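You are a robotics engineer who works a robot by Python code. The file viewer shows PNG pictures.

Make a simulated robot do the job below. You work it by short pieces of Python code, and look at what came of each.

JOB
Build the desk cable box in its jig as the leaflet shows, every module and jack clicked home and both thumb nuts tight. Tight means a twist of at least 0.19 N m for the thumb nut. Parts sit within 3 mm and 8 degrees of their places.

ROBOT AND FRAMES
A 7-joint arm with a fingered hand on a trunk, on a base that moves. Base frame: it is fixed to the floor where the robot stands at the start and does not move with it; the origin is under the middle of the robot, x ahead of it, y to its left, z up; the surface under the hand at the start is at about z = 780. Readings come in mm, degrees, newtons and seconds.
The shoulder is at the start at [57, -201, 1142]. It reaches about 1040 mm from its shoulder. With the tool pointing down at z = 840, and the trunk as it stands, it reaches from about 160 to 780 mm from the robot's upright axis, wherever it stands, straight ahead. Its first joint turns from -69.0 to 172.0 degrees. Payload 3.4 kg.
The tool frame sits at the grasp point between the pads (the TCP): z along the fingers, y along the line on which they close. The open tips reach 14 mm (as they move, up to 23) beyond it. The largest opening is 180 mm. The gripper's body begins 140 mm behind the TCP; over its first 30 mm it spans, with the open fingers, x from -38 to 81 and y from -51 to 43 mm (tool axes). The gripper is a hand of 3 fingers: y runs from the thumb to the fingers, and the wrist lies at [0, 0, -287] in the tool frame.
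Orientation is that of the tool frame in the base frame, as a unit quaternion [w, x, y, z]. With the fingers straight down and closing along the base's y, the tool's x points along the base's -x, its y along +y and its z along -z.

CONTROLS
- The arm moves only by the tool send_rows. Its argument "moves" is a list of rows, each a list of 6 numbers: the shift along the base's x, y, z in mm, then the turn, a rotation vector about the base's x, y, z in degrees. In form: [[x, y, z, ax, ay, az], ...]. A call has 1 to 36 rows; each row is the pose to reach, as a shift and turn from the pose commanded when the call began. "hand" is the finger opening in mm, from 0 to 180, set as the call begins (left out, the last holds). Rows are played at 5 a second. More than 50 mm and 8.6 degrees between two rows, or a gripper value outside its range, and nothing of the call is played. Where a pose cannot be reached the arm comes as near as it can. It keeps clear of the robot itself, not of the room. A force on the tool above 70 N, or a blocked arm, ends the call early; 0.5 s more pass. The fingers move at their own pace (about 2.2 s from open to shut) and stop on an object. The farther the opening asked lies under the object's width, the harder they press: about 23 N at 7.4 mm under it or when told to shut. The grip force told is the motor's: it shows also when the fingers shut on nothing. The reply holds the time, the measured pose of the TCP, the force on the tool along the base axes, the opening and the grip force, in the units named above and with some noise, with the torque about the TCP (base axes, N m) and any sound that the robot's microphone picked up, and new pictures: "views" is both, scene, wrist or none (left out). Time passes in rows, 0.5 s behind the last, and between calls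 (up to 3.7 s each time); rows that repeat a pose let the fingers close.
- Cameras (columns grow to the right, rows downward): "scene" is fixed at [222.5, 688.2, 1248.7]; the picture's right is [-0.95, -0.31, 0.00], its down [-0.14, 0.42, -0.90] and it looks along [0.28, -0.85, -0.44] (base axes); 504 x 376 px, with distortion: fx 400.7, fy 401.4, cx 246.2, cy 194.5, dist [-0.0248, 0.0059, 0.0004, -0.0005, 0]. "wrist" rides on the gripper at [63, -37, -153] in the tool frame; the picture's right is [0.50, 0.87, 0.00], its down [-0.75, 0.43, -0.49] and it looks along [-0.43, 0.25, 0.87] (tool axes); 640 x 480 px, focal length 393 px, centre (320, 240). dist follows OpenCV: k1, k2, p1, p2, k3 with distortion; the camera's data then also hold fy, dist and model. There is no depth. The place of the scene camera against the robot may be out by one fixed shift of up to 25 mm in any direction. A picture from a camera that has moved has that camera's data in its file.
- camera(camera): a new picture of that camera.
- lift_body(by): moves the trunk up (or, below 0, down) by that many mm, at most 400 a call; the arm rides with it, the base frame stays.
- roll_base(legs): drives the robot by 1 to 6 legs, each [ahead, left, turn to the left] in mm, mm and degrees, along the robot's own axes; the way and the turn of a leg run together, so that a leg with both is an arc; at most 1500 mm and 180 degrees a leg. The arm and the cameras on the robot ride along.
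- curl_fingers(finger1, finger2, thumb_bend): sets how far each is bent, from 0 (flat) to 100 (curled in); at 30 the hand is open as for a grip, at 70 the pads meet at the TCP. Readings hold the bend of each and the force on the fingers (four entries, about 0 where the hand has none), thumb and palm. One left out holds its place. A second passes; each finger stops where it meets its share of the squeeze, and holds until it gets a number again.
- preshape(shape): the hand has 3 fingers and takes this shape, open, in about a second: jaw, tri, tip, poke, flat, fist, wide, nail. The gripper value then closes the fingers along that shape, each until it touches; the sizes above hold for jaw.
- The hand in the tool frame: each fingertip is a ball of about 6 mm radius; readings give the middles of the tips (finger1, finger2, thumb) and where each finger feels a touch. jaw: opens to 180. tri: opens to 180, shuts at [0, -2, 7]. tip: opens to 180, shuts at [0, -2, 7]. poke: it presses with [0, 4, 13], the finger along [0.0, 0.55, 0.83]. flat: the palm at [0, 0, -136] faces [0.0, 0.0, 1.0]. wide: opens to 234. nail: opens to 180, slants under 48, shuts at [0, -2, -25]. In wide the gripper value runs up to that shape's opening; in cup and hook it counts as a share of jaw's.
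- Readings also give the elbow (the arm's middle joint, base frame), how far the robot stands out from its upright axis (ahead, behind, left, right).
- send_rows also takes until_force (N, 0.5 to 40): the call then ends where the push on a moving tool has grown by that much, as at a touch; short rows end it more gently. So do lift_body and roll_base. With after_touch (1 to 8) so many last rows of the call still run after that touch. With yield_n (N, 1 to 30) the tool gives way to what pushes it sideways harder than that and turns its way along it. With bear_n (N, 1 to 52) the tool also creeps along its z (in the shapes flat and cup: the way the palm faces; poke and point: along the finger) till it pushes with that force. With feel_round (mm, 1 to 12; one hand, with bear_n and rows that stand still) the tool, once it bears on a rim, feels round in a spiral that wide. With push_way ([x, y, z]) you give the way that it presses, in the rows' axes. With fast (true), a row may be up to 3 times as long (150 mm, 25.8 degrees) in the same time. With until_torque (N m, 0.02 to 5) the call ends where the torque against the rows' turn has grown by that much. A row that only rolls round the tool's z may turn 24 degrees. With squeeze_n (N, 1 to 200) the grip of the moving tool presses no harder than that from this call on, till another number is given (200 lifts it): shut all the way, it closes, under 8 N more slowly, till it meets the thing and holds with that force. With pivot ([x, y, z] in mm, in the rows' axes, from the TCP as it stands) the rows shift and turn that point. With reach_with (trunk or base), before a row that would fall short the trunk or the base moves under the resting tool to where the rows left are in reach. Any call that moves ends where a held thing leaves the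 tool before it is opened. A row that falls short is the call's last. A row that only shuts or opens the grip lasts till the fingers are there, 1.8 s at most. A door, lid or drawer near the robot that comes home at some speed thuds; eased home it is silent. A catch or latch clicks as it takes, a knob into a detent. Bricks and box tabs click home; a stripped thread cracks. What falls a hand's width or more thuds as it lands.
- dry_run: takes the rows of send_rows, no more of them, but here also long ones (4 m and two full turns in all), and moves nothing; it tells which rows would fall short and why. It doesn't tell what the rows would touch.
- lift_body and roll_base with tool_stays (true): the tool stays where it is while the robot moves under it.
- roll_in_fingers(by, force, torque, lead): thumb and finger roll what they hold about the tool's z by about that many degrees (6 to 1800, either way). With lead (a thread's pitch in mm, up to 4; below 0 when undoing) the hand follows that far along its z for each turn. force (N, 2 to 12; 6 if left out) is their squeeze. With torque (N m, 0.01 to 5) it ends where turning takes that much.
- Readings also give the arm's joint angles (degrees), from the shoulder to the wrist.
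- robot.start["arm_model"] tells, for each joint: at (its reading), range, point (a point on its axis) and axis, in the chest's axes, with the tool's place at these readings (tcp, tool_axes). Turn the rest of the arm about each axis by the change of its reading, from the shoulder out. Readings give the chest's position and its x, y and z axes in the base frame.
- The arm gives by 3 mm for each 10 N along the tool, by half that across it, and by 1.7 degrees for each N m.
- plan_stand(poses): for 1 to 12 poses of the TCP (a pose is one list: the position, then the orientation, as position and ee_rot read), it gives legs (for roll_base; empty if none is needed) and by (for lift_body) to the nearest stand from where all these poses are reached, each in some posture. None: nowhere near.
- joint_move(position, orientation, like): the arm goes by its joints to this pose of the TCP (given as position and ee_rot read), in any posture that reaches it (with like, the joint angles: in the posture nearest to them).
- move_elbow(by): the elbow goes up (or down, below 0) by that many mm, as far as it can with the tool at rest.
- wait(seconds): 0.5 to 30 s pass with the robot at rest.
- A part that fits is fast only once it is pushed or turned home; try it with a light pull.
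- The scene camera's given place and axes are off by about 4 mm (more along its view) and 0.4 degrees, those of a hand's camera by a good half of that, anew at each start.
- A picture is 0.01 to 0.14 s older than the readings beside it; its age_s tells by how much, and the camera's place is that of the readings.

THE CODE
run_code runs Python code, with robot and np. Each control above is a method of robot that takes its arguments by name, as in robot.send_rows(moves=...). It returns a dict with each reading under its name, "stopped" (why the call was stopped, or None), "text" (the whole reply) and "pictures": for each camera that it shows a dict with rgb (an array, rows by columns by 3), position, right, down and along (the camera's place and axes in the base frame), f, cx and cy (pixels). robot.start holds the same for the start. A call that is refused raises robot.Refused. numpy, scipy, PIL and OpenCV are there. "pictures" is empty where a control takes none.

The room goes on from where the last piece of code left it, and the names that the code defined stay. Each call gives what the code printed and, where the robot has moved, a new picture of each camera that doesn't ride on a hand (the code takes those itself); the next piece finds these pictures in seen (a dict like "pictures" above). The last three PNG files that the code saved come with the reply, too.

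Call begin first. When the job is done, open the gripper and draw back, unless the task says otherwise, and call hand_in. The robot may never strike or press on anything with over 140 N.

Request:
begin()

```text
The code runs in /workdir/runs/start0.
time_s: 0.0
position: [346.0, -394.7, 1112.8]
ee_rot: [-0.001, 0.0, 1.0, -0.001]
force: [0.1, -0.3, -0.1]
torque: [0.02, -0.01, -0.01]
gripper_width: 179.7
grasp_force: 0.1
shape: jaw
bend: [30.0, 30.0, 30.0]
finger forces: [0.1, 0.0, 0.1, 0.0, 0.0, 0.0]
fingertips: [[83.0, 47.7, 7.2], [-82.9, 48.3, 6.9], [0.4, -96.2, 6.9]]
joint angles: [26.8, 133.2, -10.1, 111.6, -47.6, 87.7, 99.1]
elbow: [-2.8, -485.2, 1400.4]
trunk travel left (down, up): [-250.0, 292.0]
robot x, y, heading: [-1.2, 4.6, 0.1]
stands out: [439.0, 256.0, 239.0, 570.0]
chest position: [39.3, -6.9, 1143.4]
chest axes: [[0.9921, 0.0007, -0.1253], [0.0, 1.0, 0.0054], [0.1253, -0.0053, 0.9921]]
at 0 s; pictures: scene
```

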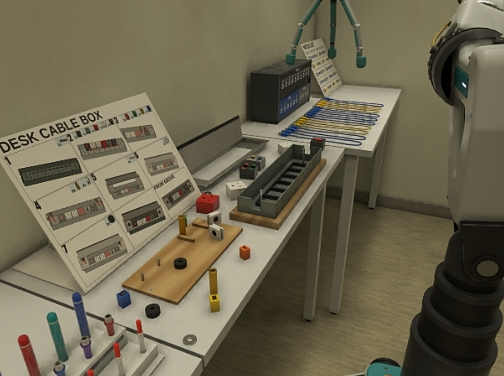

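```python
from PIL import Image
import cv2
print(robot.start.keys())
print(robot.start['arm_model'])
r=robot.camera(camera='wrist')
print(r.keys())
p=r['pictures']['wrist']
print({k:v for k,v in p.items() if k!='rgb'})
Image.fromarray(p['rgb']).save('w.png')
s=robot.start['pictures']['scene']
print({k:v for k,v in s.items() if k!='rgb'})
Image.fromarray(s['rgb']).resize((1512,1128),Image.LANCZOS).save('s.png')
print(r['text'])
```

```text
dict_keys(['stopped', 'text', 'time_s', 'position', 'ee_rot', 'force', 'torque', 'gripper_width', 'grasp_force', 'shape', 'bend', 'finger forces', 'fingertips', 'joint angles', 'elbow', 'trunk travel left (down, up)', 'robot x, y, heading', 'stands out', 'chest position', 'chest axes', 'pictures', 'arm_model'])
{'at': [26.78, 133.21, -10.08, 111.6, -47.6, 87.67, 99.06], 'range': [[-66.0, 170.0], [-23.0, 147.0], [-147.0, 147.0], [2.0, 144.0], [-164.0, 164.0], [-115.0, 115.0], [-172.0, 172.0]], 'point': [[17.9, -119.9, 1.0], [17.8, -194.8, 1.4], [-18.0, -278.6, 72.4], [-71.4, -477.8, 248.6], [42.2, -483.0, 280.2], [269.7, -379.6, 298.2], [276.6, -380.2, 243.6]], 'axis': [[-0.0007, -1.0, 0.0053], [-0.892, -0.0018, -0.4521], [-0.31, -0.7254, 0.6145], [-0.1679, 0.678, 0.7156], [0.9842, 0.1567, 0.0825], [-0.1548, 0.9875, -0.0296], [0.1261, -0.01, -0.992]], 'slides': [False, False, False, False, False, False, False], 'tcp': [305.9, -382.5, 13.3], 'tool_axes': [[-0.992, 0.0002, -0.1261], [0.0015, 1.0, -0.0099], [0.1261, -0.01, -0.992]]}
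dict_keys(['stopped', 'text', 'taken', 'pictures'])
{'position': array([ 282.7, -432.1, 1267.2]), 'right': array([-0.5003,  0.8658,  0.0009]), 'down': array([0.7537, 0.435 , 0.4927]), 'along': array([ 0.4262,  0.2472, -0.8702]), 'f': 393.2, 'cx': 320.0, 'cy': 240.0, 'age_s': 0.115}
{'position': array([ 222.5,  688.2, 1248.7]), 'right': array([-0.9509, -0.3095,  0.    ]), 'down': array([-0.1369,  0.4206, -0.8969]), 'along': array([ 0.2776, -0.8528, -0.4423]), 'f': 400.7, 'cx': 246.2, 'cy': 194.5, 'fy': 401.4, 'dist': array([-0.0248,  0.0059,  0.0004, -0.0005,  0.    ]), 'model': 'radial', 'age_s': 0.098}
taken
at 0 s; pictures: w.png, s.png
```

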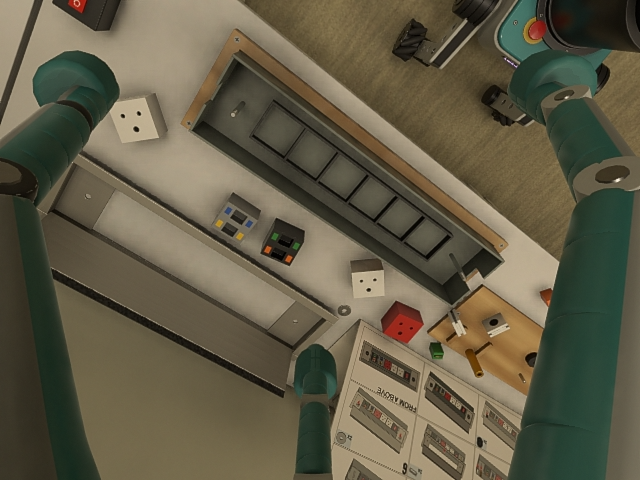

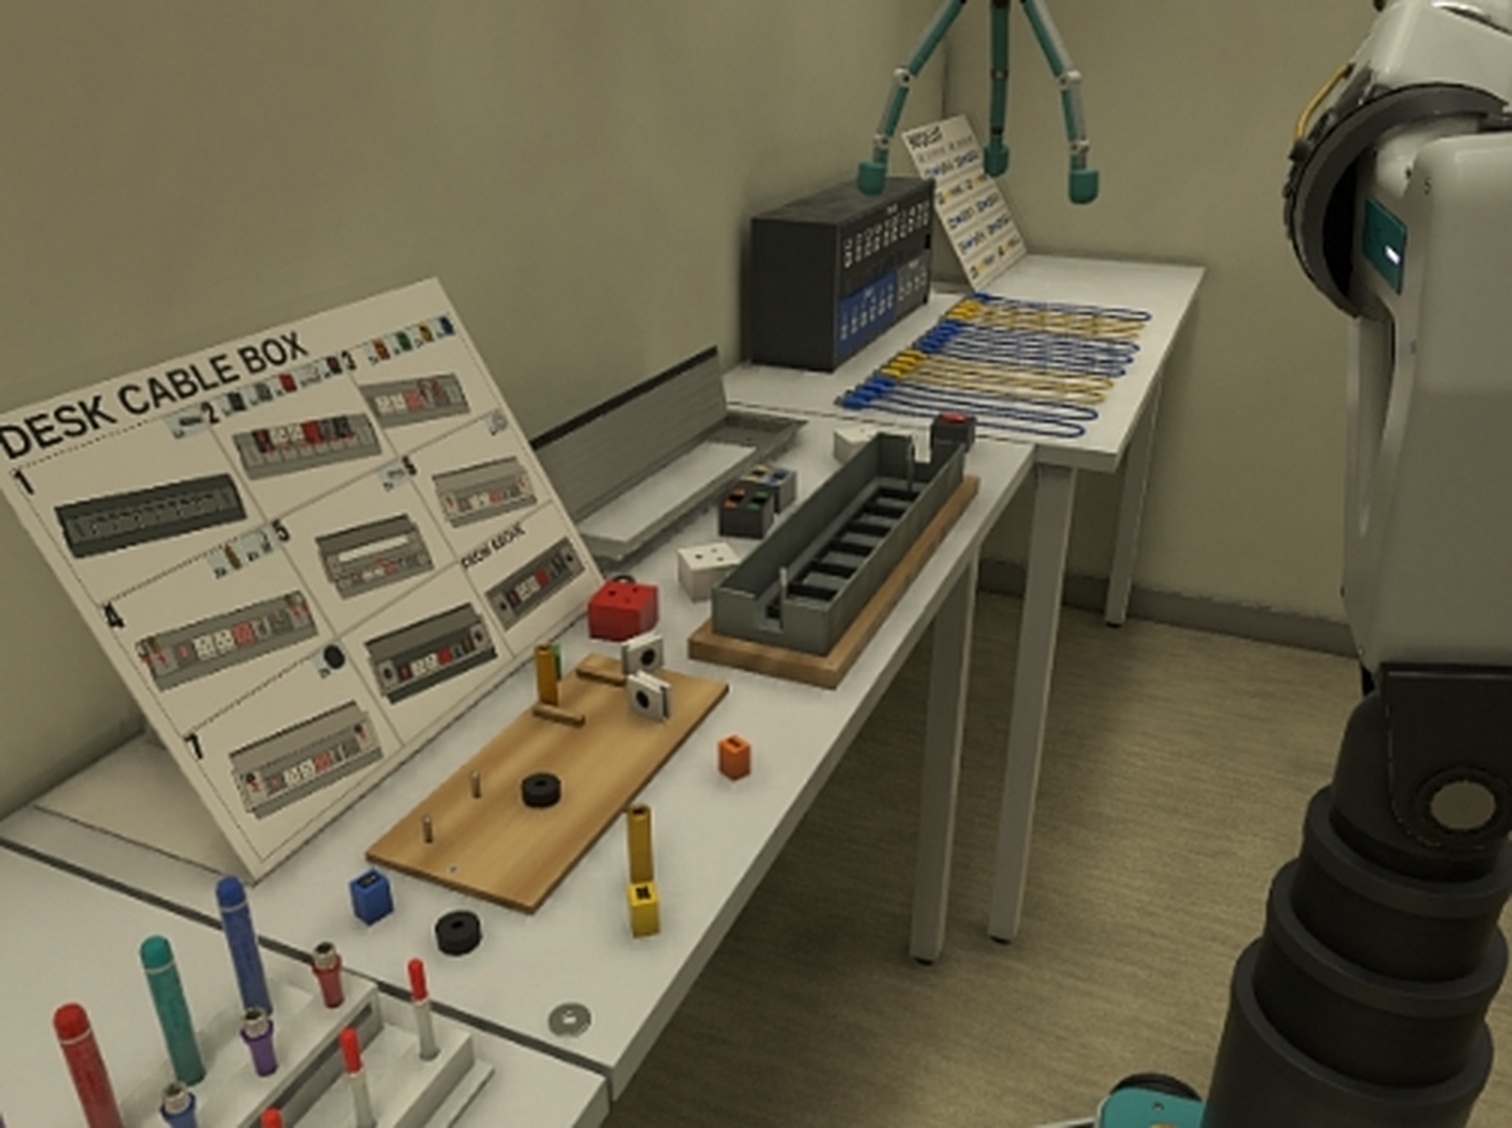

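```python
from scipy.spatial.transform import Rotation as Rot, Slerp
import pickle,os
np.set_printoptions(precision=1,suppress=True,linewidth=150)
def q2R(q): return Rot.from_quat([q[1],q[2],q[3],q[0]]).as_matrix()
def R2q(R):
    q=Rot.from_matrix(R).as_quat(); return [q[3],q[0],q[1],q[2]]
def ray(p,u,v):
    x=(u-p['cx'])/p['f']; y=(v-p['cy'])/p.get('fy',p['f'])
    if 'dist' in p:
        K=np.array([[p['f'],0,p['cx']],[0,p['fy'],p['cy']],[0,0,1]])
        x,y=cv2.undistortPoints(np.array([[[u,v]]],float),K,np.array(p['dist']))[0,0]
    d=np.array(p['along'])+x*np.array(p['right'])+y*np.array(p['down'])
    return np.array(p['position'],float),d/np.linalg.norm(d)
def bp(p,u,v,z=780):
    o,d=ray(p,u,v); return o+d*(z-o[2])/d[2]
def proj(p,X):
    d=np.array(X,float)-p['position']
    z=d@p['along']; x=d@p['right']/z; y=d@p['down']/z
    if 'dist' in p:
        k=p['dist']; r2=x*x+y*y; f=1+k[0]*r2+k[1]*r2*r2
        x,y=x*f+2*k[2]*x*y+k[3]*(r2+2*x*x), y*f+k[2]*(r2+2*y*y)+2*k[3]*x*y
    return np.stack([p['cx']+p['f']*x,p['cy']+p.get('fy',p['f'])*y],-1)
def tri(obs):
    A=np.zeros((3,3));b=np.zeros(3)
    rs=[ray(*o) for o in obs]
    for o,d in rs:
        M=np.eye(3)-np.outer(d,d);A+=M;b+=M@o
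    X=np.linalg.solve(A,b)
    return X,[round(float(np.linalg.norm(np.cross(X-o,d))),2) for o,d in rs]
S0=s;W0=p
for n,(u,v) in dict(lbl=(255,875),lbr=(610,585),jig1=(690,655),jig2=(835,688),jig3=(978,490),board1=(367,858),board2=(532,912),board3=(728,690),washer=(570,1020),nut=(458,940),blue=(371,915),yel=(643,928),ora=(734,772),red=(622,630),sw=(953,450),tabedge=(612,1075),te2=(1033,447)).items():
    print(n,bp(S0,u/3,v/3))
for n,(u,v) in dict(jig_a=(236,29),jig_b=(181,123),jig_c=(508,246),w1=(140,125),m1=(237,217),m2=(284,242),w2=(367,277),red=(402,320),washer=(344,310),leaf=(360,320)).items():
    print(n,bp(W0,u,v))
print(tri([(S0,610/3,585/3),(W0,360,320)]))
```

```text
lbl [668.6 244.2 780. ]
lbr [ 623.3 -177.7  780. ]
jig1 [513.7 -82.9 780. ]
jig2 [393.2 -69.7 780. ]
jig3 [ 346.5 -503.5  780. ]
board1 [614.3 209.8 780. ]
board2 [497.9 221.5 780. ]
board3 [468.6 -42.2 780. ]
washer [443.  287.8 780. ]
nut [526.5 254.6 780. ]
blue [583.5 252.3 780. ]
yel [433.  213.9 780. ]
ora [431.4  56.2 780. ]
red [ 580.8 -104.4  780. ]
sw [ 390.6 -617.6  780. ]
tabedge [408.9 313.2 780. ]
te2 [ 304.8 -656.5  780. ]
jig_a [ 337.9 -505.6  780. ]
jig_b [ 464.1 -522.3  780. ]
jig_c [394.9 -54.8 780. ]
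w1 [ 491.5 -564.8  780. ]
m1 [ 547. -411.  780.]
m2 [ 549.9 -336.6  780. ]
w2 [ 541.4 -200.5  780. ]
red [ 583.5 -105.3  780. ]
washer [ 612.6 -197.   780. ]
leaf [ 617.3 -163.9  780. ]
(array([ 616.2, -166. ,  785.2]), [2.05, 2.05])
at 0 s; pictures: none, as the robot has not moved
```

```python
last=robot.start
def upd(r):
    global last
    if 'position' in r: last=r
    return r
def pose(): return np.array(last['position'],float),q2R(last['ee_rot'])
P0,R0=pose()
CAMt=R0.T@(W0['position']-P0)
RCt=R0.T@np.stack([W0['right'],W0['down'],W0['along']],1)
print(CAMt,np.round(RCt,3).tolist())
RD=np.diag([-1.,1,-1])
def Rz(a): return Rot.from_euler('z',a,degrees=True).as_matrix()
def Rv(v): return Rot.from_rotvec(v,degrees=True).as_matrix()
def brief(r):
    print('pos',np.array(r['position']),'yaw/tilt',Rot.from_matrix(q2R(r['ee_rot'])@RD.T).as_rotvec(degrees=True),'F',r['force'],'T',r['torque'],'w',r['gripper_width'],'g',r['grasp_force'],'stop',r['stopped'], [ (k,r[k]) for k in r if 'sound' in k or 'heard' in k])
def rows_to(P,R,step=40,astep=7.5):
    p,Rc=pose()
    if R is None: R=Rc
    d=np.array(P,float)-p; rv=Rot.from_matrix(R@Rc.T).as_rotvec(degrees=True)
    n=int(max(1,np.ceil(np.linalg.norm(d)/step),np.ceil(np.linalg.norm(rv)/astep)))
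    return [list(d*(i/n))+list(rv*(i/n)) for i in range(1,n+1)]
def goto(P,R=None,step=40,astep=7.5,quiet=False,check=True,**kw):
    rows=rows_to(P,R,step,astep)
    if len(rows)>35: raise Exception('too long')
    r=upd(robot.send_rows(moves=rows+[rows[-1]],**kw))
    if not quiet or r['stopped']: brief(r)
    return r
def dry(P,R=None):
    r=robot.dry_run(moves=rows_to(P,R)); print(r['text']); return r
PICS={}
def snap(name,cam='wrist',scale=1,save=True):
    p=robot.camera(camera=cam)['pictures'][cam]; PICS[name]=p
    p['state']=last
    if save:
        im=Image.fromarray(p['rgb'])
        if scale!=1: im=im.resize((int(im.width*scale),int(im.height*scale)),Image.LANCZOS)
        im.save(name+'.png')
    return p
def campose(C,T,Rnom=RD):
    a=np.array(T,float)-C; a/=np.linalg.norm(a)
    a0=Rnom@RCt[:,2]
    ax=np.cross(a0,a); ang=np.arctan2(np.linalg.norm(ax),a0@a)
    R=Rot.from_rotvec(ax/np.linalg.norm(ax)*ang).as_matrix()@Rnom
    return np.array(C,float)-R@CAMt,R
P,R=campose(np.array([420,40,1190.]),[730,30,900],Rz(-30)@RD)
print(P,R*100)
dry(P,R)
```

```text
[  63.6  -37.7 -154.2] [[0.5, -0.753, -0.428], [0.866, 0.434, 0.249], [-0.002, -0.495, 0.869]]
[ 536.3   36.5 1064.7] [[-81.9  49.1  29.6]
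 [ 50.8  86.1  -2.4]
 [-26.6  13.1 -95.5]]
would fall short: row 10, 11, 12 (row 10: joint 2, 7 at its end (1 is at the shoulder); short by 40.0 mm and 3.0 degrees; another posture of the arm reaches the last pose; with reach_with the robot looks for a place from which the rows are in reach)
fingertips at the last pose, as now bent (base frame): [[493.0, 121.0, 1044.0], [629.0, 37.0, 1088.0], [490.0, -45.0, 1047.0]]
at 0 s; pictures: scene
```

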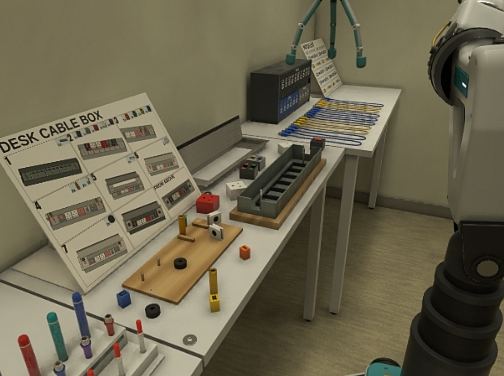

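```python
for yaw in (0,20,40,70):
    for C in ([420,20,1170.],[430,-30,1130.]):
        P,R=campose(np.array(C),[730,30,900],Rz(yaw)@RD)
        print(yaw,C,P,R[:,2]*100); dry(P,R)
```

```text
0 [420, 20, 1170.0] [ 541.2   19.9 1049.4] [ 36.1 -17.7 -91.6]
would fall short: row 10, 11, 12 (row 10: joint 2 at its end (1 is at the shoulder); short by 28.0 mm and 2.0 degrees; another posture of the arm reaches the last pose; with reach_with the robot looks for a place from which the rows are in reach)
fingertips at the last pose, as now bent (base frame): [[477.0, 79.0, 1007.0], [628.0, 54.0, 1072.0], [523.0, -73.0, 1055.0]]
0 [430, -30, 1130.0] [ 557.2   -7.1 1018. ] [ 42.3  -4.2 -90.5]
would fall short: row 11, 12 (row 11: joint 2, 7 at its end (1 is at the shoulder); short by 5.0 mm and 0.0 degrees; another posture of the arm reaches the last pose; with reach_with the robot looks for a place from which the rows are in reach)
fingertips at the last pose, as now bent (base frame): [[491.0, 52.0, 979.0], [640.0, 31.0, 1050.0], [547.0, -101.0, 1012.0]]
20 [420, 20, 1170.0] [ 542.4   16.8 1050.6] [ 41.2 -29.7 -86.1]
would fall short: row 9, 10, 11, 12 (row 9: joint 2 at its end (1 is at the shoulder); short by 13.0 mm and 1.0 degrees; another posture of the arm reaches the last pose; with reach_with the robot looks for a place from which the rows are in reach)
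fingertips at the last pose, as now bent (base frame): [[470.0, 53.0, 998.0], [621.0, 71.0, 1064.0], [542.0, -75.0, 1076.0]]
20 [430, -30, 1130.0] [ 558.5  -10.  1018.9] [ 47.8 -15.9 -86.4]
would fall short: row 11, 12 (row 11: joint 2 at its end (1 is at the shoulder); short by 34.0 mm and 2.0 degrees; another posture of the arm reaches the last pose; with reach_with the robot looks for a place from which the rows are in reach)
fingertips at the last pose, as now bent (base frame): [[487.0, 28.0, 967.0], [632.0, 47.0, 1044.0], [564.0, -104.0, 1033.0]]
40 [420, 20, 1170.0] [ 544.1   14.3 1052.5] [ 48.7 -39.5 -77.9]
would fall short: row 9, 10, 11, 12 (row 9: joint 2 at its end (1 is at the shoulder); short by 33.0 mm and 3.0 degrees; another posture of the arm reaches the last pose; with reach_with the robot looks for a place from which the rows are in reach)
fingertips at the last pose, as now bent (base frame): [[468.0, 23.0, 995.0], [611.0, 84.0, 1053.0], [561.0, -68.0, 1099.0]]
40 [430, -30, 1130.0] [ 560.2  -12.5 1020.5] [ 55.2 -25.8 -79.3]
would fall short: row 10, 11, 12 (row 10: joint 2 at its end (1 is at the shoulder); short by 21.0 mm and 2.0 degrees; another posture of the arm reaches the last pose; with reach_with the robot looks for a place from which the rows are in reach)
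fingertips at the last pose, as now bent (base frame): [[487.0, -1.0, 960.0], [622.0, 61.0, 1034.0], [580.0, -99.0, 1056.0]]
70 [420, 20, 1170.0] [ 547.8   12.1 1056.7] [ 64.  -47.2 -60.6]
would fall short: row 8, 9, 10, 11, 12 (row 8: joint 2 at its end (1 is at the shoulder); short by 20.0 mm and 3.0 degrees; another posture of the arm reaches the last pose; with reach_with the robot looks for a place from which the rows are in reach)
fingertips at the last pose, as now bent (base frame): [[478.0, -25.0, 1004.0], [590.0, 95.0, 1029.0], [587.0, -38.0, 1129.0]]
70 [430, -30, 1130.0] [ 563.6  -15.  1024.3] [ 69.3 -34.6 -63.2]
would fall short: row 9, 10, 11, 12 (row 9: joint 2 at its end (1 is at the shoulder); short by 15.0 mm and 2.0 degrees; another posture of the arm reaches the last pose; with reach_with the robot looks for a place from which the rows are in reach)
fingertips at the last pose, as now bent (base frame): [[498.0, -47.0, 963.0], [603.0, 73.0, 1012.0], [601.0, -74.0, 1090.0]]
at 0 s; pictures: scene
```

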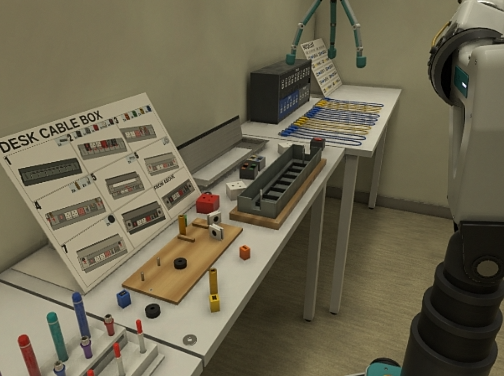

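```python
from scipy.optimize import least_squares
AM=robot.start['arm_model']
at=np.array(AM['at']);rng=np.array(AM['range']);PT=np.array(AM['point']);AX=np.array(AM['axis']);AX/=np.linalg.norm(AX,axis=1)[:,None]
def chest(st=None):
    st=st or last
    return np.array(st['chest position'],float),np.array(st['chest axes']).T
def fk(q,ch=None):
    c,Cr=ch or chest()
    R=np.eye(3);t=np.zeros(3);pts=[]
    for i in range(7):
        pts.append(c+Cr@(R@PT[i]+t))
        Ri=Rot.from_rotvec(AX[i]*np.radians(q[i]-at[i])).as_matrix()
        t=t+R@(PT[i]-Ri@PT[i]);R=R@Ri
    return c+Cr@(R@np.array(AM['tcp'])+t),Cr@R@np.array(AM['tool_axes']).T,np.array(pts)
print(fk(at))
def ik(P,R,q0,ch=None,w=0.02,m=3):
    def f(q):
        p,Rr,_=fk(q,ch)
        return np.r_[p-P,Rot.from_matrix(Rr@R.T).as_rotvec(degrees=True)*5,w*(q-q0)]
    s=least_squares(f,np.clip(q0,rng[:,0]+m+.1,rng[:,1]-m-.1),bounds=(rng[:,0]+m,rng[:,1]-m))
    return s.x,np.linalg.norm(s.fun[:6])
c,Cr=chest()
for P in ([400,-600,800],[430,-300,830],[550,-100,800],[443,288,790],[583,252,790],[500,30,800]):
    for yaw in (-90,0,90,180):
        q0=at.copy(); q0[6]-=yaw
        q,e=ik(np.array(P,float),Rz(yaw)@RD,q0)
        print(P,yaw,q,round(e,1),fk(q)[2][3])
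```

```text
(array([ 344.4, -389.3, 1116.2]), array([[-1.,  0.,  0.],
       [ 0.,  1., -0.],
       [-0., -0., -1.]]), array([[  57.2, -126.8, 1141.5],
       [  57.1, -201.7, 1141.5],
       [  30.5, -285.9, 1216. ],
       [  -0.4, -486.1, 1396.4],
       [ 116.3, -491.4, 1413.5],
       [ 344.2, -387.9, 1403.4],
       [ 344.2, -388.2, 1348.4]]))
[400, -600, 800] -90 [ 10.3 107.3 -32.5  89.4 -70.1  62.6 169. ] 0.0 [  78.7 -574.2 1241.1]
[400, -600, 800] 0 [ 10.3 107.3 -32.5  89.4 -70.1  62.6  79. ] 0.0 [  78.7 -574.2 1241.1]
[400, -600, 800] 90 [ 10.3 107.3 -32.4  89.4 -70.1  62.6 -11. ] 0.0 [  78.8 -574.2 1241.1]
[400, -600, 800] 180 [  10.3  107.3  -32.4   89.4  -70.1   62.6 -101. ] 0.0 [  78.8 -574.2 1241.1]
[430, -300, 830] -90 [-20.  144.  -18.3 120.  -28.   27.6 169. ] 52.1 [ 223.4 -436.1 1399.5]
[430, -300, 830] 0 [-24.1 138.1   1.7 118.3 -61.1  42.1 120. ] 0.0 [ 233.2 -458.1 1370.5]
[430, -300, 830] 90 [-24.1 138.1   1.7 118.3 -61.1  42.1  30. ] 0.0 [ 233.3 -458.  1370.5]
[430, -300, 830] 180 [-24.1 138.1   1.7 118.3 -61.1  42.1 -60. ] 0.0 [ 233.3 -458.  1370.5]
[550, -100, 800] -90 [-44.3 144.   10.2 108.2 -17.7  23.5 169. ] 132.7 [ 322.7 -423.3 1313.3]
[550, -100, 800] 0 [-63.  144.   54.2  97.7 -75.6  62.4 143.4] 20.6 [ 370.8 -406.8 1235. ]
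[550, -100, 800] 90 [-63.  144.   54.2  97.7 -75.6  62.4  53.3] 20.6 [ 370.8 -406.8 1235. ]
[550, -100, 800] 180 [-63.  144.   54.2  97.7 -75.6  62.4 -36.6] 20.6 [ 370.8 -406.8 1235. ]
[443, 288, 790] -90 [-63.  144.   62.4 139.7  77.3 -40.2 107. ] 266.1 [ 370.8 -404.9 1239.2]
[443, 288, 790] 0 [-63.  144.   62.  119.3 -78.2  38.9 165. ] 275.7 [ 370.8 -404.9 1239. ]
[443, 288, 790] 90 [-63.  144.   62.  119.3 -78.1  38.9  75. ] 275.7 [ 370.8 -404.9 1239. ]
[443, 288, 790] 180 [-63.  144.   62.  119.3 -78.2  38.9 -15. ] 275.7 [ 370.8 -404.9 1239. ]
[583, 252, 790] -90 [-63.  144.   61.5 128.7  81.1 -40.1  95.3] 261.0 [ 370.8 -405.1 1238.7]
[583, 252, 790] 0 [-63.  144.   59.9 108.3 -74.5  39.  152.9] 270.6 [ 370.8 -405.4 1237.9]
[583, 252, 790] 90 [-63.  144.   59.9 108.3 -74.5  39.   62.9] 270.6 [ 370.8 -405.4 1237.9]
[583, 252, 790] 180 [-63.  144.   59.9 108.3 -74.5  39.  -27.1] 270.7 [ 370.8 -405.4 1237.9]
[500, 30, 800] -90 [-49.2 144.   16.7 121.8 -11.2   6.4 169. ] 181.1 [ 337.8 -420.4 1291.7]
[500, 30, 800] 0 [-63.  144.   59.1 109.7 -78.9  55.7 156.7] 90.4 [ 370.8 -405.6 1237.5]
[500, 30, 800] 90 [-63.  144.   59.1 109.7 -78.9  55.7  66.7] 90.4 [ 370.8 -405.6 1237.5]
[500, 30, 800] 180 [-63.  144.   59.1 109.7 -78.9  55.7 -23.3] 90.4 [ 370.8 -405.6 1237.5]
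at 0 s; pictures: none, as the robot has not moved
```

```python
import time
t0=time.time()
for dz in (0,150,280):
    ch=(c+[0,0,dz],Cr)
    print('dz',dz)
    for x in (300,400,500,600,700):
        s_=''
        for y in range(-700,301,100):
            q,e=ik(np.array([x,y,830.]),Rz(60)@RD,at-[0,0,0,0,0,0,60],ch)
            s_+=' %4d'%e
        print(x,s_)
print(time.time()-t0)
def Q(R): return [float(x) for x in R2q(R)]
print(robot.plan_stand(poses=[[443,288,790]+Q(RD),[430,-300,830]+Q(RD),[400,-600,800]+Q(RD)])['text'])
print(robot.plan_stand(poses=[[443,288,790]+Q(RD),[583,252,790]+Q(RD)])['text'])
```

```text
dz 0
300     0    0    0    0    0    0    0   52  123  197  274
400     0    0    0    0    0    0    0   48  120  194  272
500     0    0    0    0    0    0    0   62  131  204  281
600     3    0    0    0    0    0   31   90  156  226  300
700    59   22    0    0    5   35   78  131  192  258  330
dz 150
300     0    0    0    0    0    0   44  107  175  248  324
400     0    0    0    0    0    0   40  104  173  245  321
500     0    0    0    0    0    2   56  117  184  255  330
600     9    0    0    0    5   40   87  144  207  266  339
700    63   22    0   48   61   90  132  183  243  298  368
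dz 280
300     0    0    0    0    0   81  129  185  248  315  387
400     0    0    0    0   43   79  126  174  245  313  376
500     0    0    0    0   61   94  140  194  256  322  384
600    39    0    0    0   96  126  168  219  268  333  402
700    92   52   20    0  143  169  207  245  301  362  430
27.14445447921753
legs: []
by: -100.0
legs: [[75.0, 75.0, 0.0]]
by: 0.0
at 0 s; pictures: scene
```

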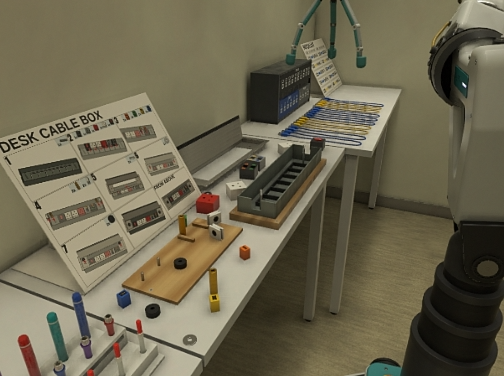

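```python
rs=np.random.RandomState(0)
for P in ([443,200,800],[430,-300,830],[430,-550,830]):
    print(P)
    out=[]
    for k in range(25):
        q0=rng[:,0]+rs.rand(7)*(rng[:,1]-rng[:,0])
        q,e=ik(np.array(P,float),RD,q0,w=0.002)
        if e<1: out.append(np.r_[q,fk(q)[2][3],np.min(np.minimum(q-rng[:,0],rng[:,1]-q))])
    for o in sorted(out,key=lambda o:o[0]): print(o)
```

```text
[443, 200, 800]
[  68.6   -3.9  -74.2  103.5   64.5 -112.     8.3  396.9 -144.8  966.9    3. ]
[  68.6   -3.9  -74.2  103.5   64.5 -112.     8.3  396.9 -144.8  966.9    3. ]
[  68.6   -3.9  -74.2  103.5   64.5 -112.     8.3  396.9 -144.8  966.9    3. ]
[  74.5   -3.7  -71.1   82.8 -116.   105.8  169.   413.9 -146.4 1004.2    3. ]
[430, -300, 830]
[ -33.2  114.8   28.6  138.7   92.1  -66.6  -27.4  192.3 -544.5 1257.1    5.3]
[ -23.3  144.    -3.5  119.1  -53.7   36.1  114.3  241.8 -429.5 1392.8    3. ]
[ -23.3  144.    -3.5  119.1  -53.7   36.1  114.3  241.8 -429.5 1392.8    3. ]
[ -23.3  144.    -3.5  119.1  -53.7   36.1  114.3  241.8 -429.5 1392.8    3. ]
[ -21.4  139.4    7.   138.5  102.6  -39.9  -31.1  226.  -449.  1385.4    5.5]
[ -21.1  144.     4.9  138.4  105.5  -35.3  -32.8  233.3 -425.7 1402.2    3. ]
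[  36.9   62.4  -26.   138.5   78.5 -112.   -30.6  177.2 -536.1  990.     3. ]
[  40.2   61.1  -23.2  117.2 -106.4  112.   127.9  189.4 -532.5  992.5    3. ]
[  40.2   61.1  -23.2  117.2 -106.4  112.   127.9  189.4 -532.5  992.5    3. ]
[  75.8   73.7  -69.2  116.8  -95.1   92.9  131.9  188.9 -562.6 1102.3   22.1]
[  88.1   74.5  -83.5  116.8  -93.1   89.2  132.2  190.  -563.9 1124.2   25.8]
[  91.4   76.5  -88.6  138.7   86.   -88.3  -27.8  177.7 -568.4 1130.2    5.3]
[430, -550, 830]
[ -42.    84.9   47.8  115.1   86.4  -90.2  -68.8   63.3 -587.2 1118.2   24. ]
[ -17.3   80.9   26.8  115.    83.4  -95.4  -69.2   64.2 -584.  1087.4   19.6]
[ -14.5  133.   -31.4   97.3  -35.7   42.    67.3  174.7 -494.7 1363.9   14. ]
[ -12.7   83.8   22.3   92.6  -95.7   92.7   90.2   75.2 -585.6 1103.7   22.3]
[  -6.8   81.7   18.8   92.6  -97.9   95.1   89.9   75.8 -584.  1090.1   19.9]
[  -0.6  110.8  -18.5   93.3  -68.7   63.9   86.2  104.3 -565.2 1263.1   36.2]
[   6.5  108.7  -17.6  114.9  100.5  -66.1  -70.1   89.  -569.3 1255.6   29.1]
[  23.8   99.1  -27.1  115.1   93.7  -77.1  -68.8   71.2 -584.  1194.3   28.9]
[  42.7   93.1  -41.9   92.5  -87.8   83.7   90.5   77.1 -587.2 1154.8   31.3]
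[  54.2   94.7  -53.3  115.1   90.3  -83.1  -68.6   65.7 -587.4 1159.7   28.9]
[  73.1   -4.3   73.8  114.6  107.2  112.   -13.5  413.6 -203.8  992.9    3. ]
[  73.1   -4.3   73.8  114.6  107.2  112.   -13.5  413.6 -203.8  992.9    3. ]
[  73.1   -4.3   73.8  114.6  107.2  112.   -13.5  413.6 -203.8  992.9    3. ]
[  94.3   -7.7   91.4  115.1   93.3   89.6  -17.4  442.3 -181.7 1121.6   15.3]
[ 126.6    1.8  117.9  114.5   70.3   54.   -12.4  398.7 -242.4 1317.    24.8]
[ 133.    94.8 -127.6  115.1   86.7  -89.6  -68.7   63.3 -587.3 1121.7   19.4]
[ 140.9   14.6  144.    98.8 -153.   -38.6 -147.   340.5 -317.3 1377.     3. ]
at 0 s; pictures: none, as the robot has not moved
```

```python
r=upd(robot.roll_base(legs=[[20,330,0]])); print(r['text'])
P,R=campose(np.array([430,20,1160.]),[730,30,900],Rz(-20)@RD)
dry(P,R)
p=snap('w1')
```

```text
time_s: 3.1
position: [367.1, -72.1, 1109.1]
ee_rot: [-0.001, -0.003, 1.0, 0.006]
force: [0.2, -0.5, 0.4]
torque: [0.02, 0.02, -0.01]
gripper_width: 179.7
grasp_force: 0.0
shape: jaw
bend: [30.0, 30.0, 30.0]
finger forces: [0.0, 0.0, 0.0, 0.0, 0.1, 0.1]
fingertips: [[83.0, 47.7, 7.2], [-82.9, 48.3, 6.9], [0.4, -96.2, 6.9]]
joint angles: [26.9, 133.0, -10.4, 111.4, -47.7, 87.8, 98.9]
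elbow: [22.3, -155.5, 1397.1]
trunk travel left (down, up): [-250.0, 292.0]
robot x, y, heading: [19.4, 328.7, 0.4]
stands out: [439.0, 267.0, 256.0, 581.0]
chest position: [58.7, 317.1, 1144.4]
chest axes: [[0.9921, 0.0077, -0.1253], [-0.0062, 0.9999, 0.0127], [0.1254, -0.0118, 0.992]]
every row is in reach
fingertips at the last pose, as now bent (base frame): [[499.0, 109.0, 1014.0], [642.0, 45.0, 1069.0], [516.0, -55.0, 1029.0]]
at 3 s; pictures: scene, w1.png
```

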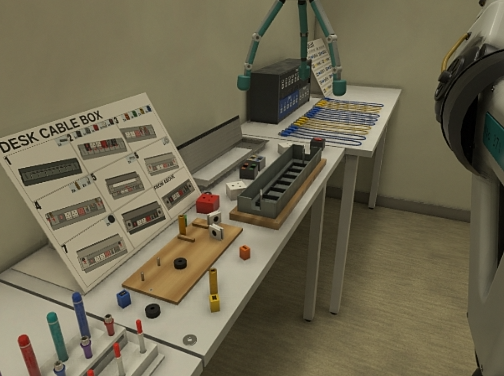

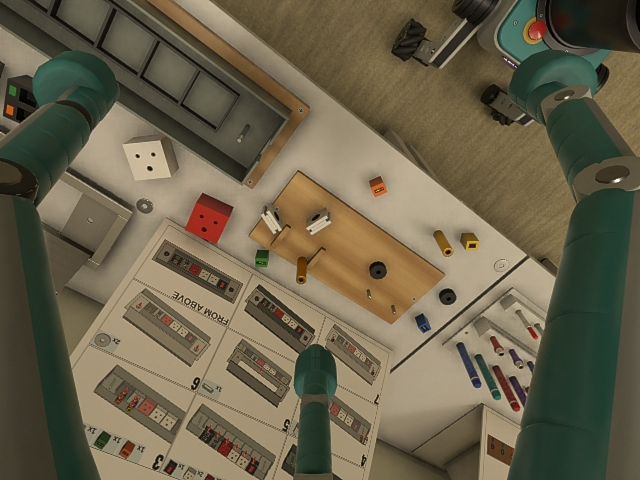

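```python
W1=p
print(tri([(S0,610/3,585/3),(W1,164,218)]),tri([(S0,255/3,875/3),(W1,391,350)]))
r=goto(P,R)
p=snap('w2',scale=2)
```

```text
(array([ 616.1, -166.6,  784.9]), [2.27, 2.27]) (array([666. , 246. , 781.4]), [0.92, 0.92])
pos [ 549.    32.8 1044.6] yaw/tilt [  0.9 -20.  -23.2] F [-0.2, 0.0, 0.3] T [-0.01, 0.04, 0.02] w 179.7 g 0.0 stop None []
at 6 s; pictures: scene, w2.png
```

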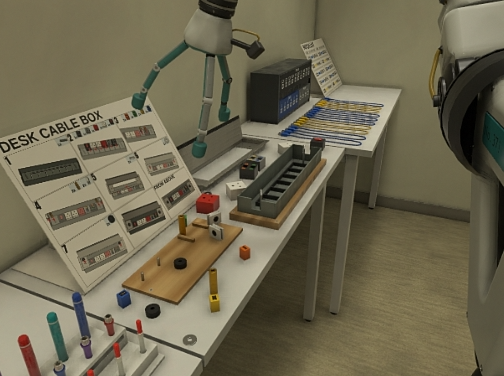

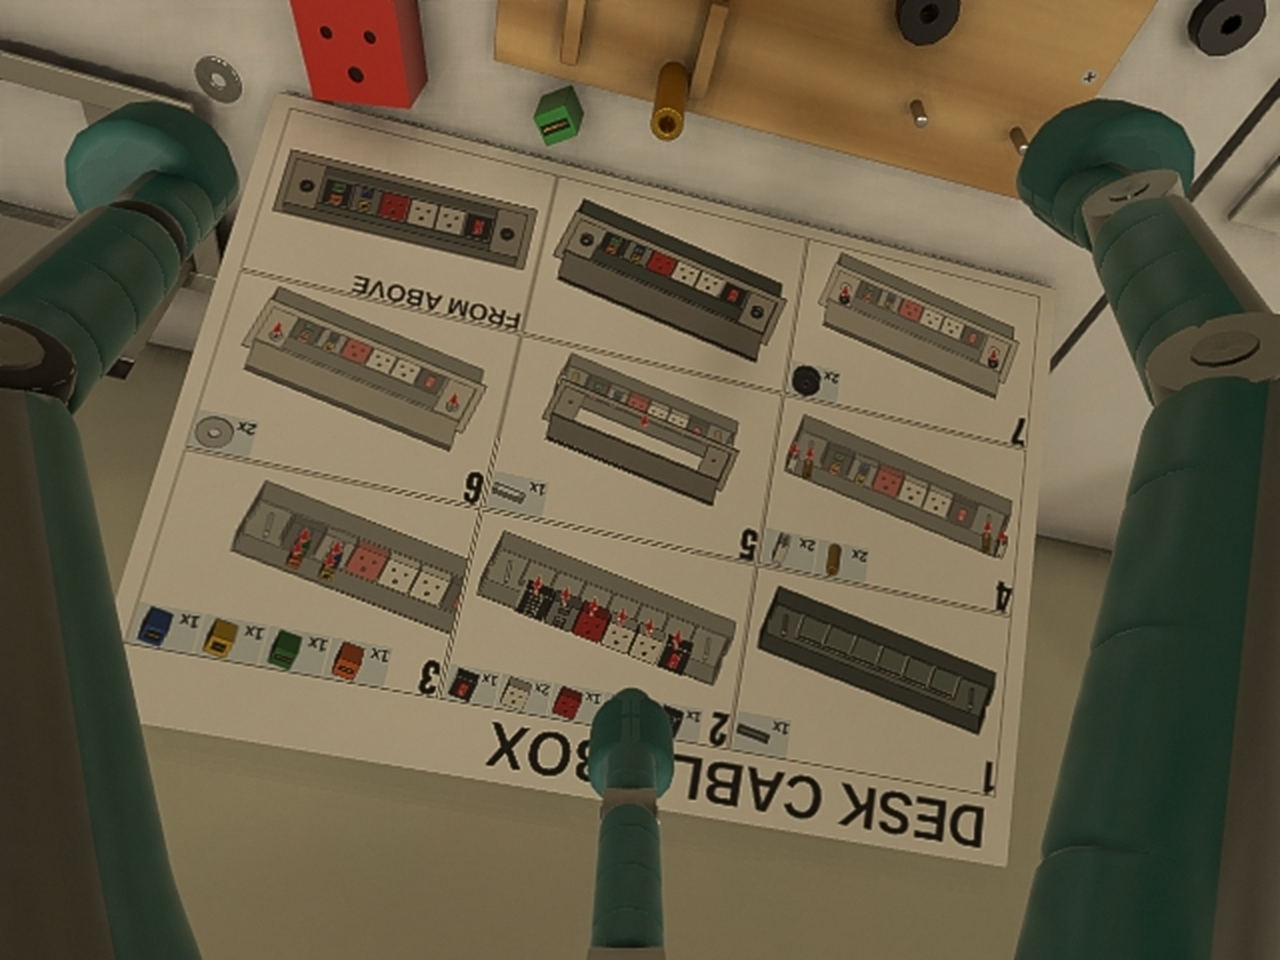

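```python
W2=p
A=tri([(W2,277/2,92/2),(W1,164,218)]);B=tri([(W2,1056/2,290/2),(W1,391,350)]);print(A,B)
A=A[0];B=B[0]
ex=(A-B)/np.linalg.norm(A-B)
o,d=ray(W2,1005/2,865/2); t=((B-o)@ex)/(d@ex); TL=o+t*d; print(TL,np.linalg.norm(TL-B),np.linalg.norm(A-B))
print(tri([(W2,790/2,725/2),(S0,2/3,440/3)]))
print(tri([(W2,487/2,760/2),(S0,308/3,333/3)]))
print(tri([(W2,440/2,697/2),(S0,355/3,368/3)]))
```

```text
(array([ 616.6, -167.1,  778.8]), [0.72, 0.72]) (array([681.6, 265.3, 756.4]), [2.41, 2.41])
[ 849.8  254.1 1028.4] 320.04124172539576 437.85247700236647
(array([878.2, 149.6, 977. ]), [21.6, 21.6])
(array([ 770.4,  -12.1, 1035.6]), [2.22, 2.22])
(array([ 755.7,  -36.6, 1010.2]), [7.94, 7.94])
at 6 s; pictures: none, as the robot has not moved
```

```python
pix=np.array([[1040,297],[290,108],[125,645],[995,795]])/2
def f(x):
    O=x[:3];Rr=Rot.from_rotvec(x[3:6]).as_matrix();w,h=x[6:8]
    X=np.array([O,O+Rr[:,0]*w,O+Rr[:,0]*w+Rr[:,1]*h,O+Rr[:,1]*h])
    return np.r_[(proj(W2,X)-pix).ravel(),X[1,2]-789,(X[0,2]-X[1,2])*.3]
e1=np.array([-.12,-.99,0]);e2=np.array([.55,-.07,.83]);
s=least_squares(f,np.r_[670,240,789,Rot.from_matrix(np.stack([e1,e2,np.cross(e1,e2)],1)).as_rotvec(),400,270])
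LO=s.x[:3];LR=Rot.from_rotvec(s.x[3:6]).as_matrix();LW,LH=s.x[6:];print(s.x,s.fun,LR*100)
def rect(p,O,ex,ey,x0,x1,y0,y1,res=4):
    xs=np.arange(x0,x1,1/res);ys=np.arange(y1,y0,-1/res)
    X=O+xs[None,:,None]*np.array(ex)+ys[:,None,None]*np.array(ey)
    uv=proj(p,X).astype(np.float32)
    return cv2.remap(p['rgb'],uv[...,0],uv[...,1],cv2.INTER_CUBIC)
Image.fromarray(rect(W2,LO,LR[:,0],LR[:,1],-10,LW+10,-10,LH+45,3.5)).save('leaf.png')
```

```text
[666.6 243.2 786.4   0.8  -0.9  -1.5 403.1 262.9] [-0.1 -0.1 -0.1  0.1  0.2 -0.3  0.   0.4  0.  -0.8] [[-12.   49.9 -85.8]
 [-99.3  -5.5  10.7]
 [  0.6  86.5  50.2]]
at 6 s; pictures: leaf.png
```

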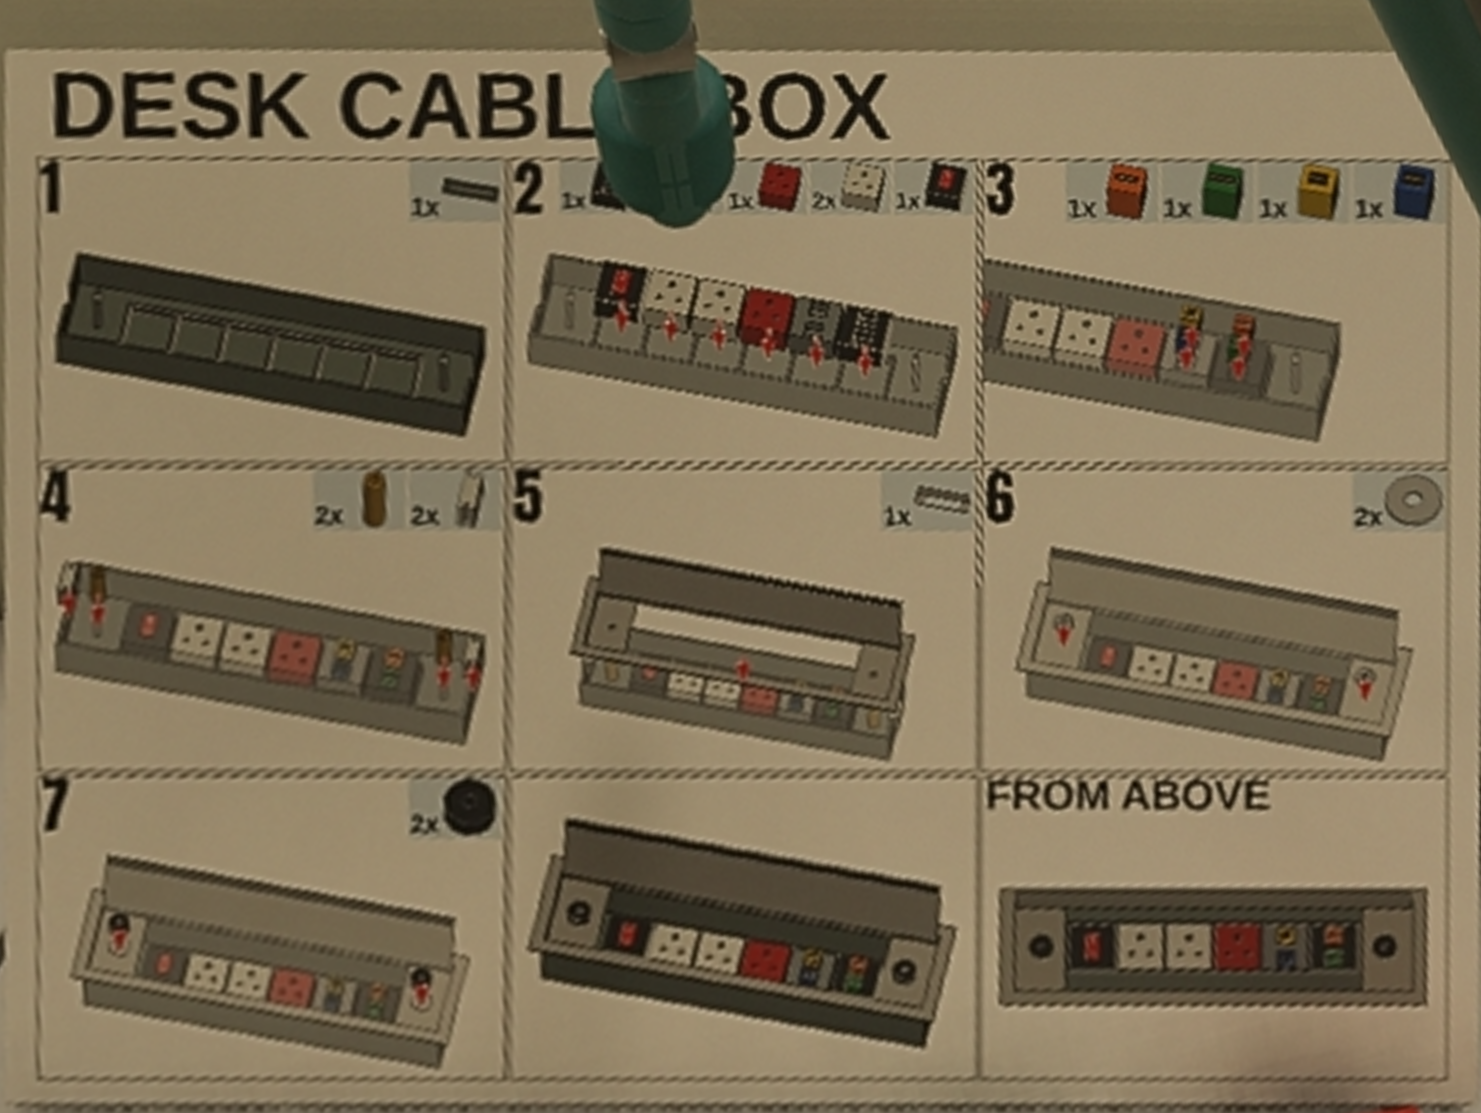

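```python
LN=LR[:,2]
TIPS=np.array([[83,48,7],[-83,48,7],[0,-96,7]],float)
def leafview(u,v,dirn,yaw,clear=35,zmin=875):
    T=LO+LR[:,0]*u+LR[:,1]*v
    dirn=np.array(dirn,float);dirn/=np.linalg.norm(dirn)
    for D in range(180,400,5):
        P,R=campose(T-dirn*D,T,Rz(yaw)@RD)
        tp=P+TIPS@R.T
        if ((tp-LO)@LN).min()>clear and tp[:,2].min()>zmin: return P,R,D
for uv,dirn in (((270,215),(.85,-.1,-.4)),((270,120),(.8,-.1,-.5)),((320,70),(.7,-.1,-.7))):
    P,R,D=leafview(*uv,dirn,-35); print(P,D,R[:,2]*100); dry(P,R)
```

```text
[660.5 -26.7 998.8] 255 [ 57.2  -7.9 -81.6]
every row is in reach
fingertips at the last pose, as now bent (base frame): [[635.0, 60.0, 963.0], [743.0, -34.0, 1048.0], [617.0, -106.0, 966.0]]
[608.1 -20.4 931.4] 265 [ 47.2  -7.4 -87.8]
every row is in reach
fingertips at the last pose, as now bent (base frame): [[579.0, 66.0, 900.0], [696.0, -28.0, 970.0], [561.0, -99.0, 904.0]]
[577.6 -66.  917.4] 280 [ 26.4  -6.1 -96.3]
every row is in reach
fingertips at the last pose, as now bent (base frame): [[544.0, 21.0, 895.0], [672.0, -75.0, 936.0], [525.0, -144.0, 900.0]]
at 6 s; pictures: scene
```

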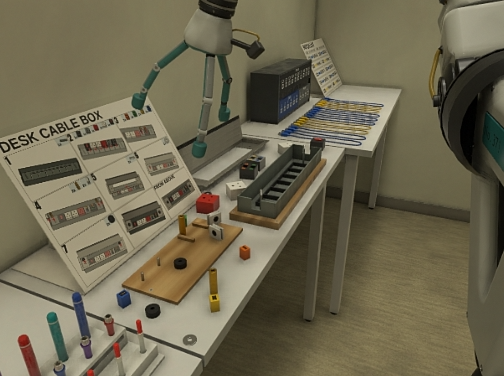

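```python
def avgsnap(name,n=4):
    ps=[robot.camera(camera='wrist')['pictures']['wrist'] for _ in range(n)]
    p=dict(ps[-1]); p['rgb']=np.mean([q['rgb'].astype(float) for q in ps],0).round().astype(np.uint8)
    p['position']=np.mean([q['position'] for q in ps],0)
    for k in ('right','down','along'):
        v=np.mean([q[k] for q in ps],0); p[k]=v/np.linalg.norm(v)
    p['state']=last; PICS[name]=p; return p
for i,(uv,dirn,box) in enumerate((((270,205),(.85,-.1,-.4),(130,405,170,265)),((200,115),(.8,-.1,-.5),(0,300,85,178)),((300,55),(.7,-.1,-.7),(135,405,0,90)))):
    P,R,D=leafview(*uv,dirn,-35,clear=30,zmin=865)
    goto(P,R)
    p=avgsnap('L%d'%i)
    Image.fromarray(rect(p,LO,LR[:,0],LR[:,1],*box,6)).save('leaf%d.png'%i)
```

```text
pos [662.1 -25.8 987.1] yaw/tilt [  6.4 -35.1 -34.7] F [0.3, 0.4, -0.3] T [-0.04, 0.02, -0.02] w 179.7 g 0.1 stop None []
pos [624.3  41.1 933.2] yaw/tilt [  5.1 -28.8 -35.2] F [-0.3, 0.3, 0.3] T [0.0, -0.01, 0.03] w 179.7 g 0.1 stop None []
pos [576.  -49.4 899.1] yaw/tilt [  1.5 -15.9 -35.7] F [1.4, -1.3, 0.0] T [0.03, 0.0, 0.01] w 179.7 g 0.1 stop None []
at 12 s; pictures: scene, leaf0.png, leaf1.png, leaf2.png
```

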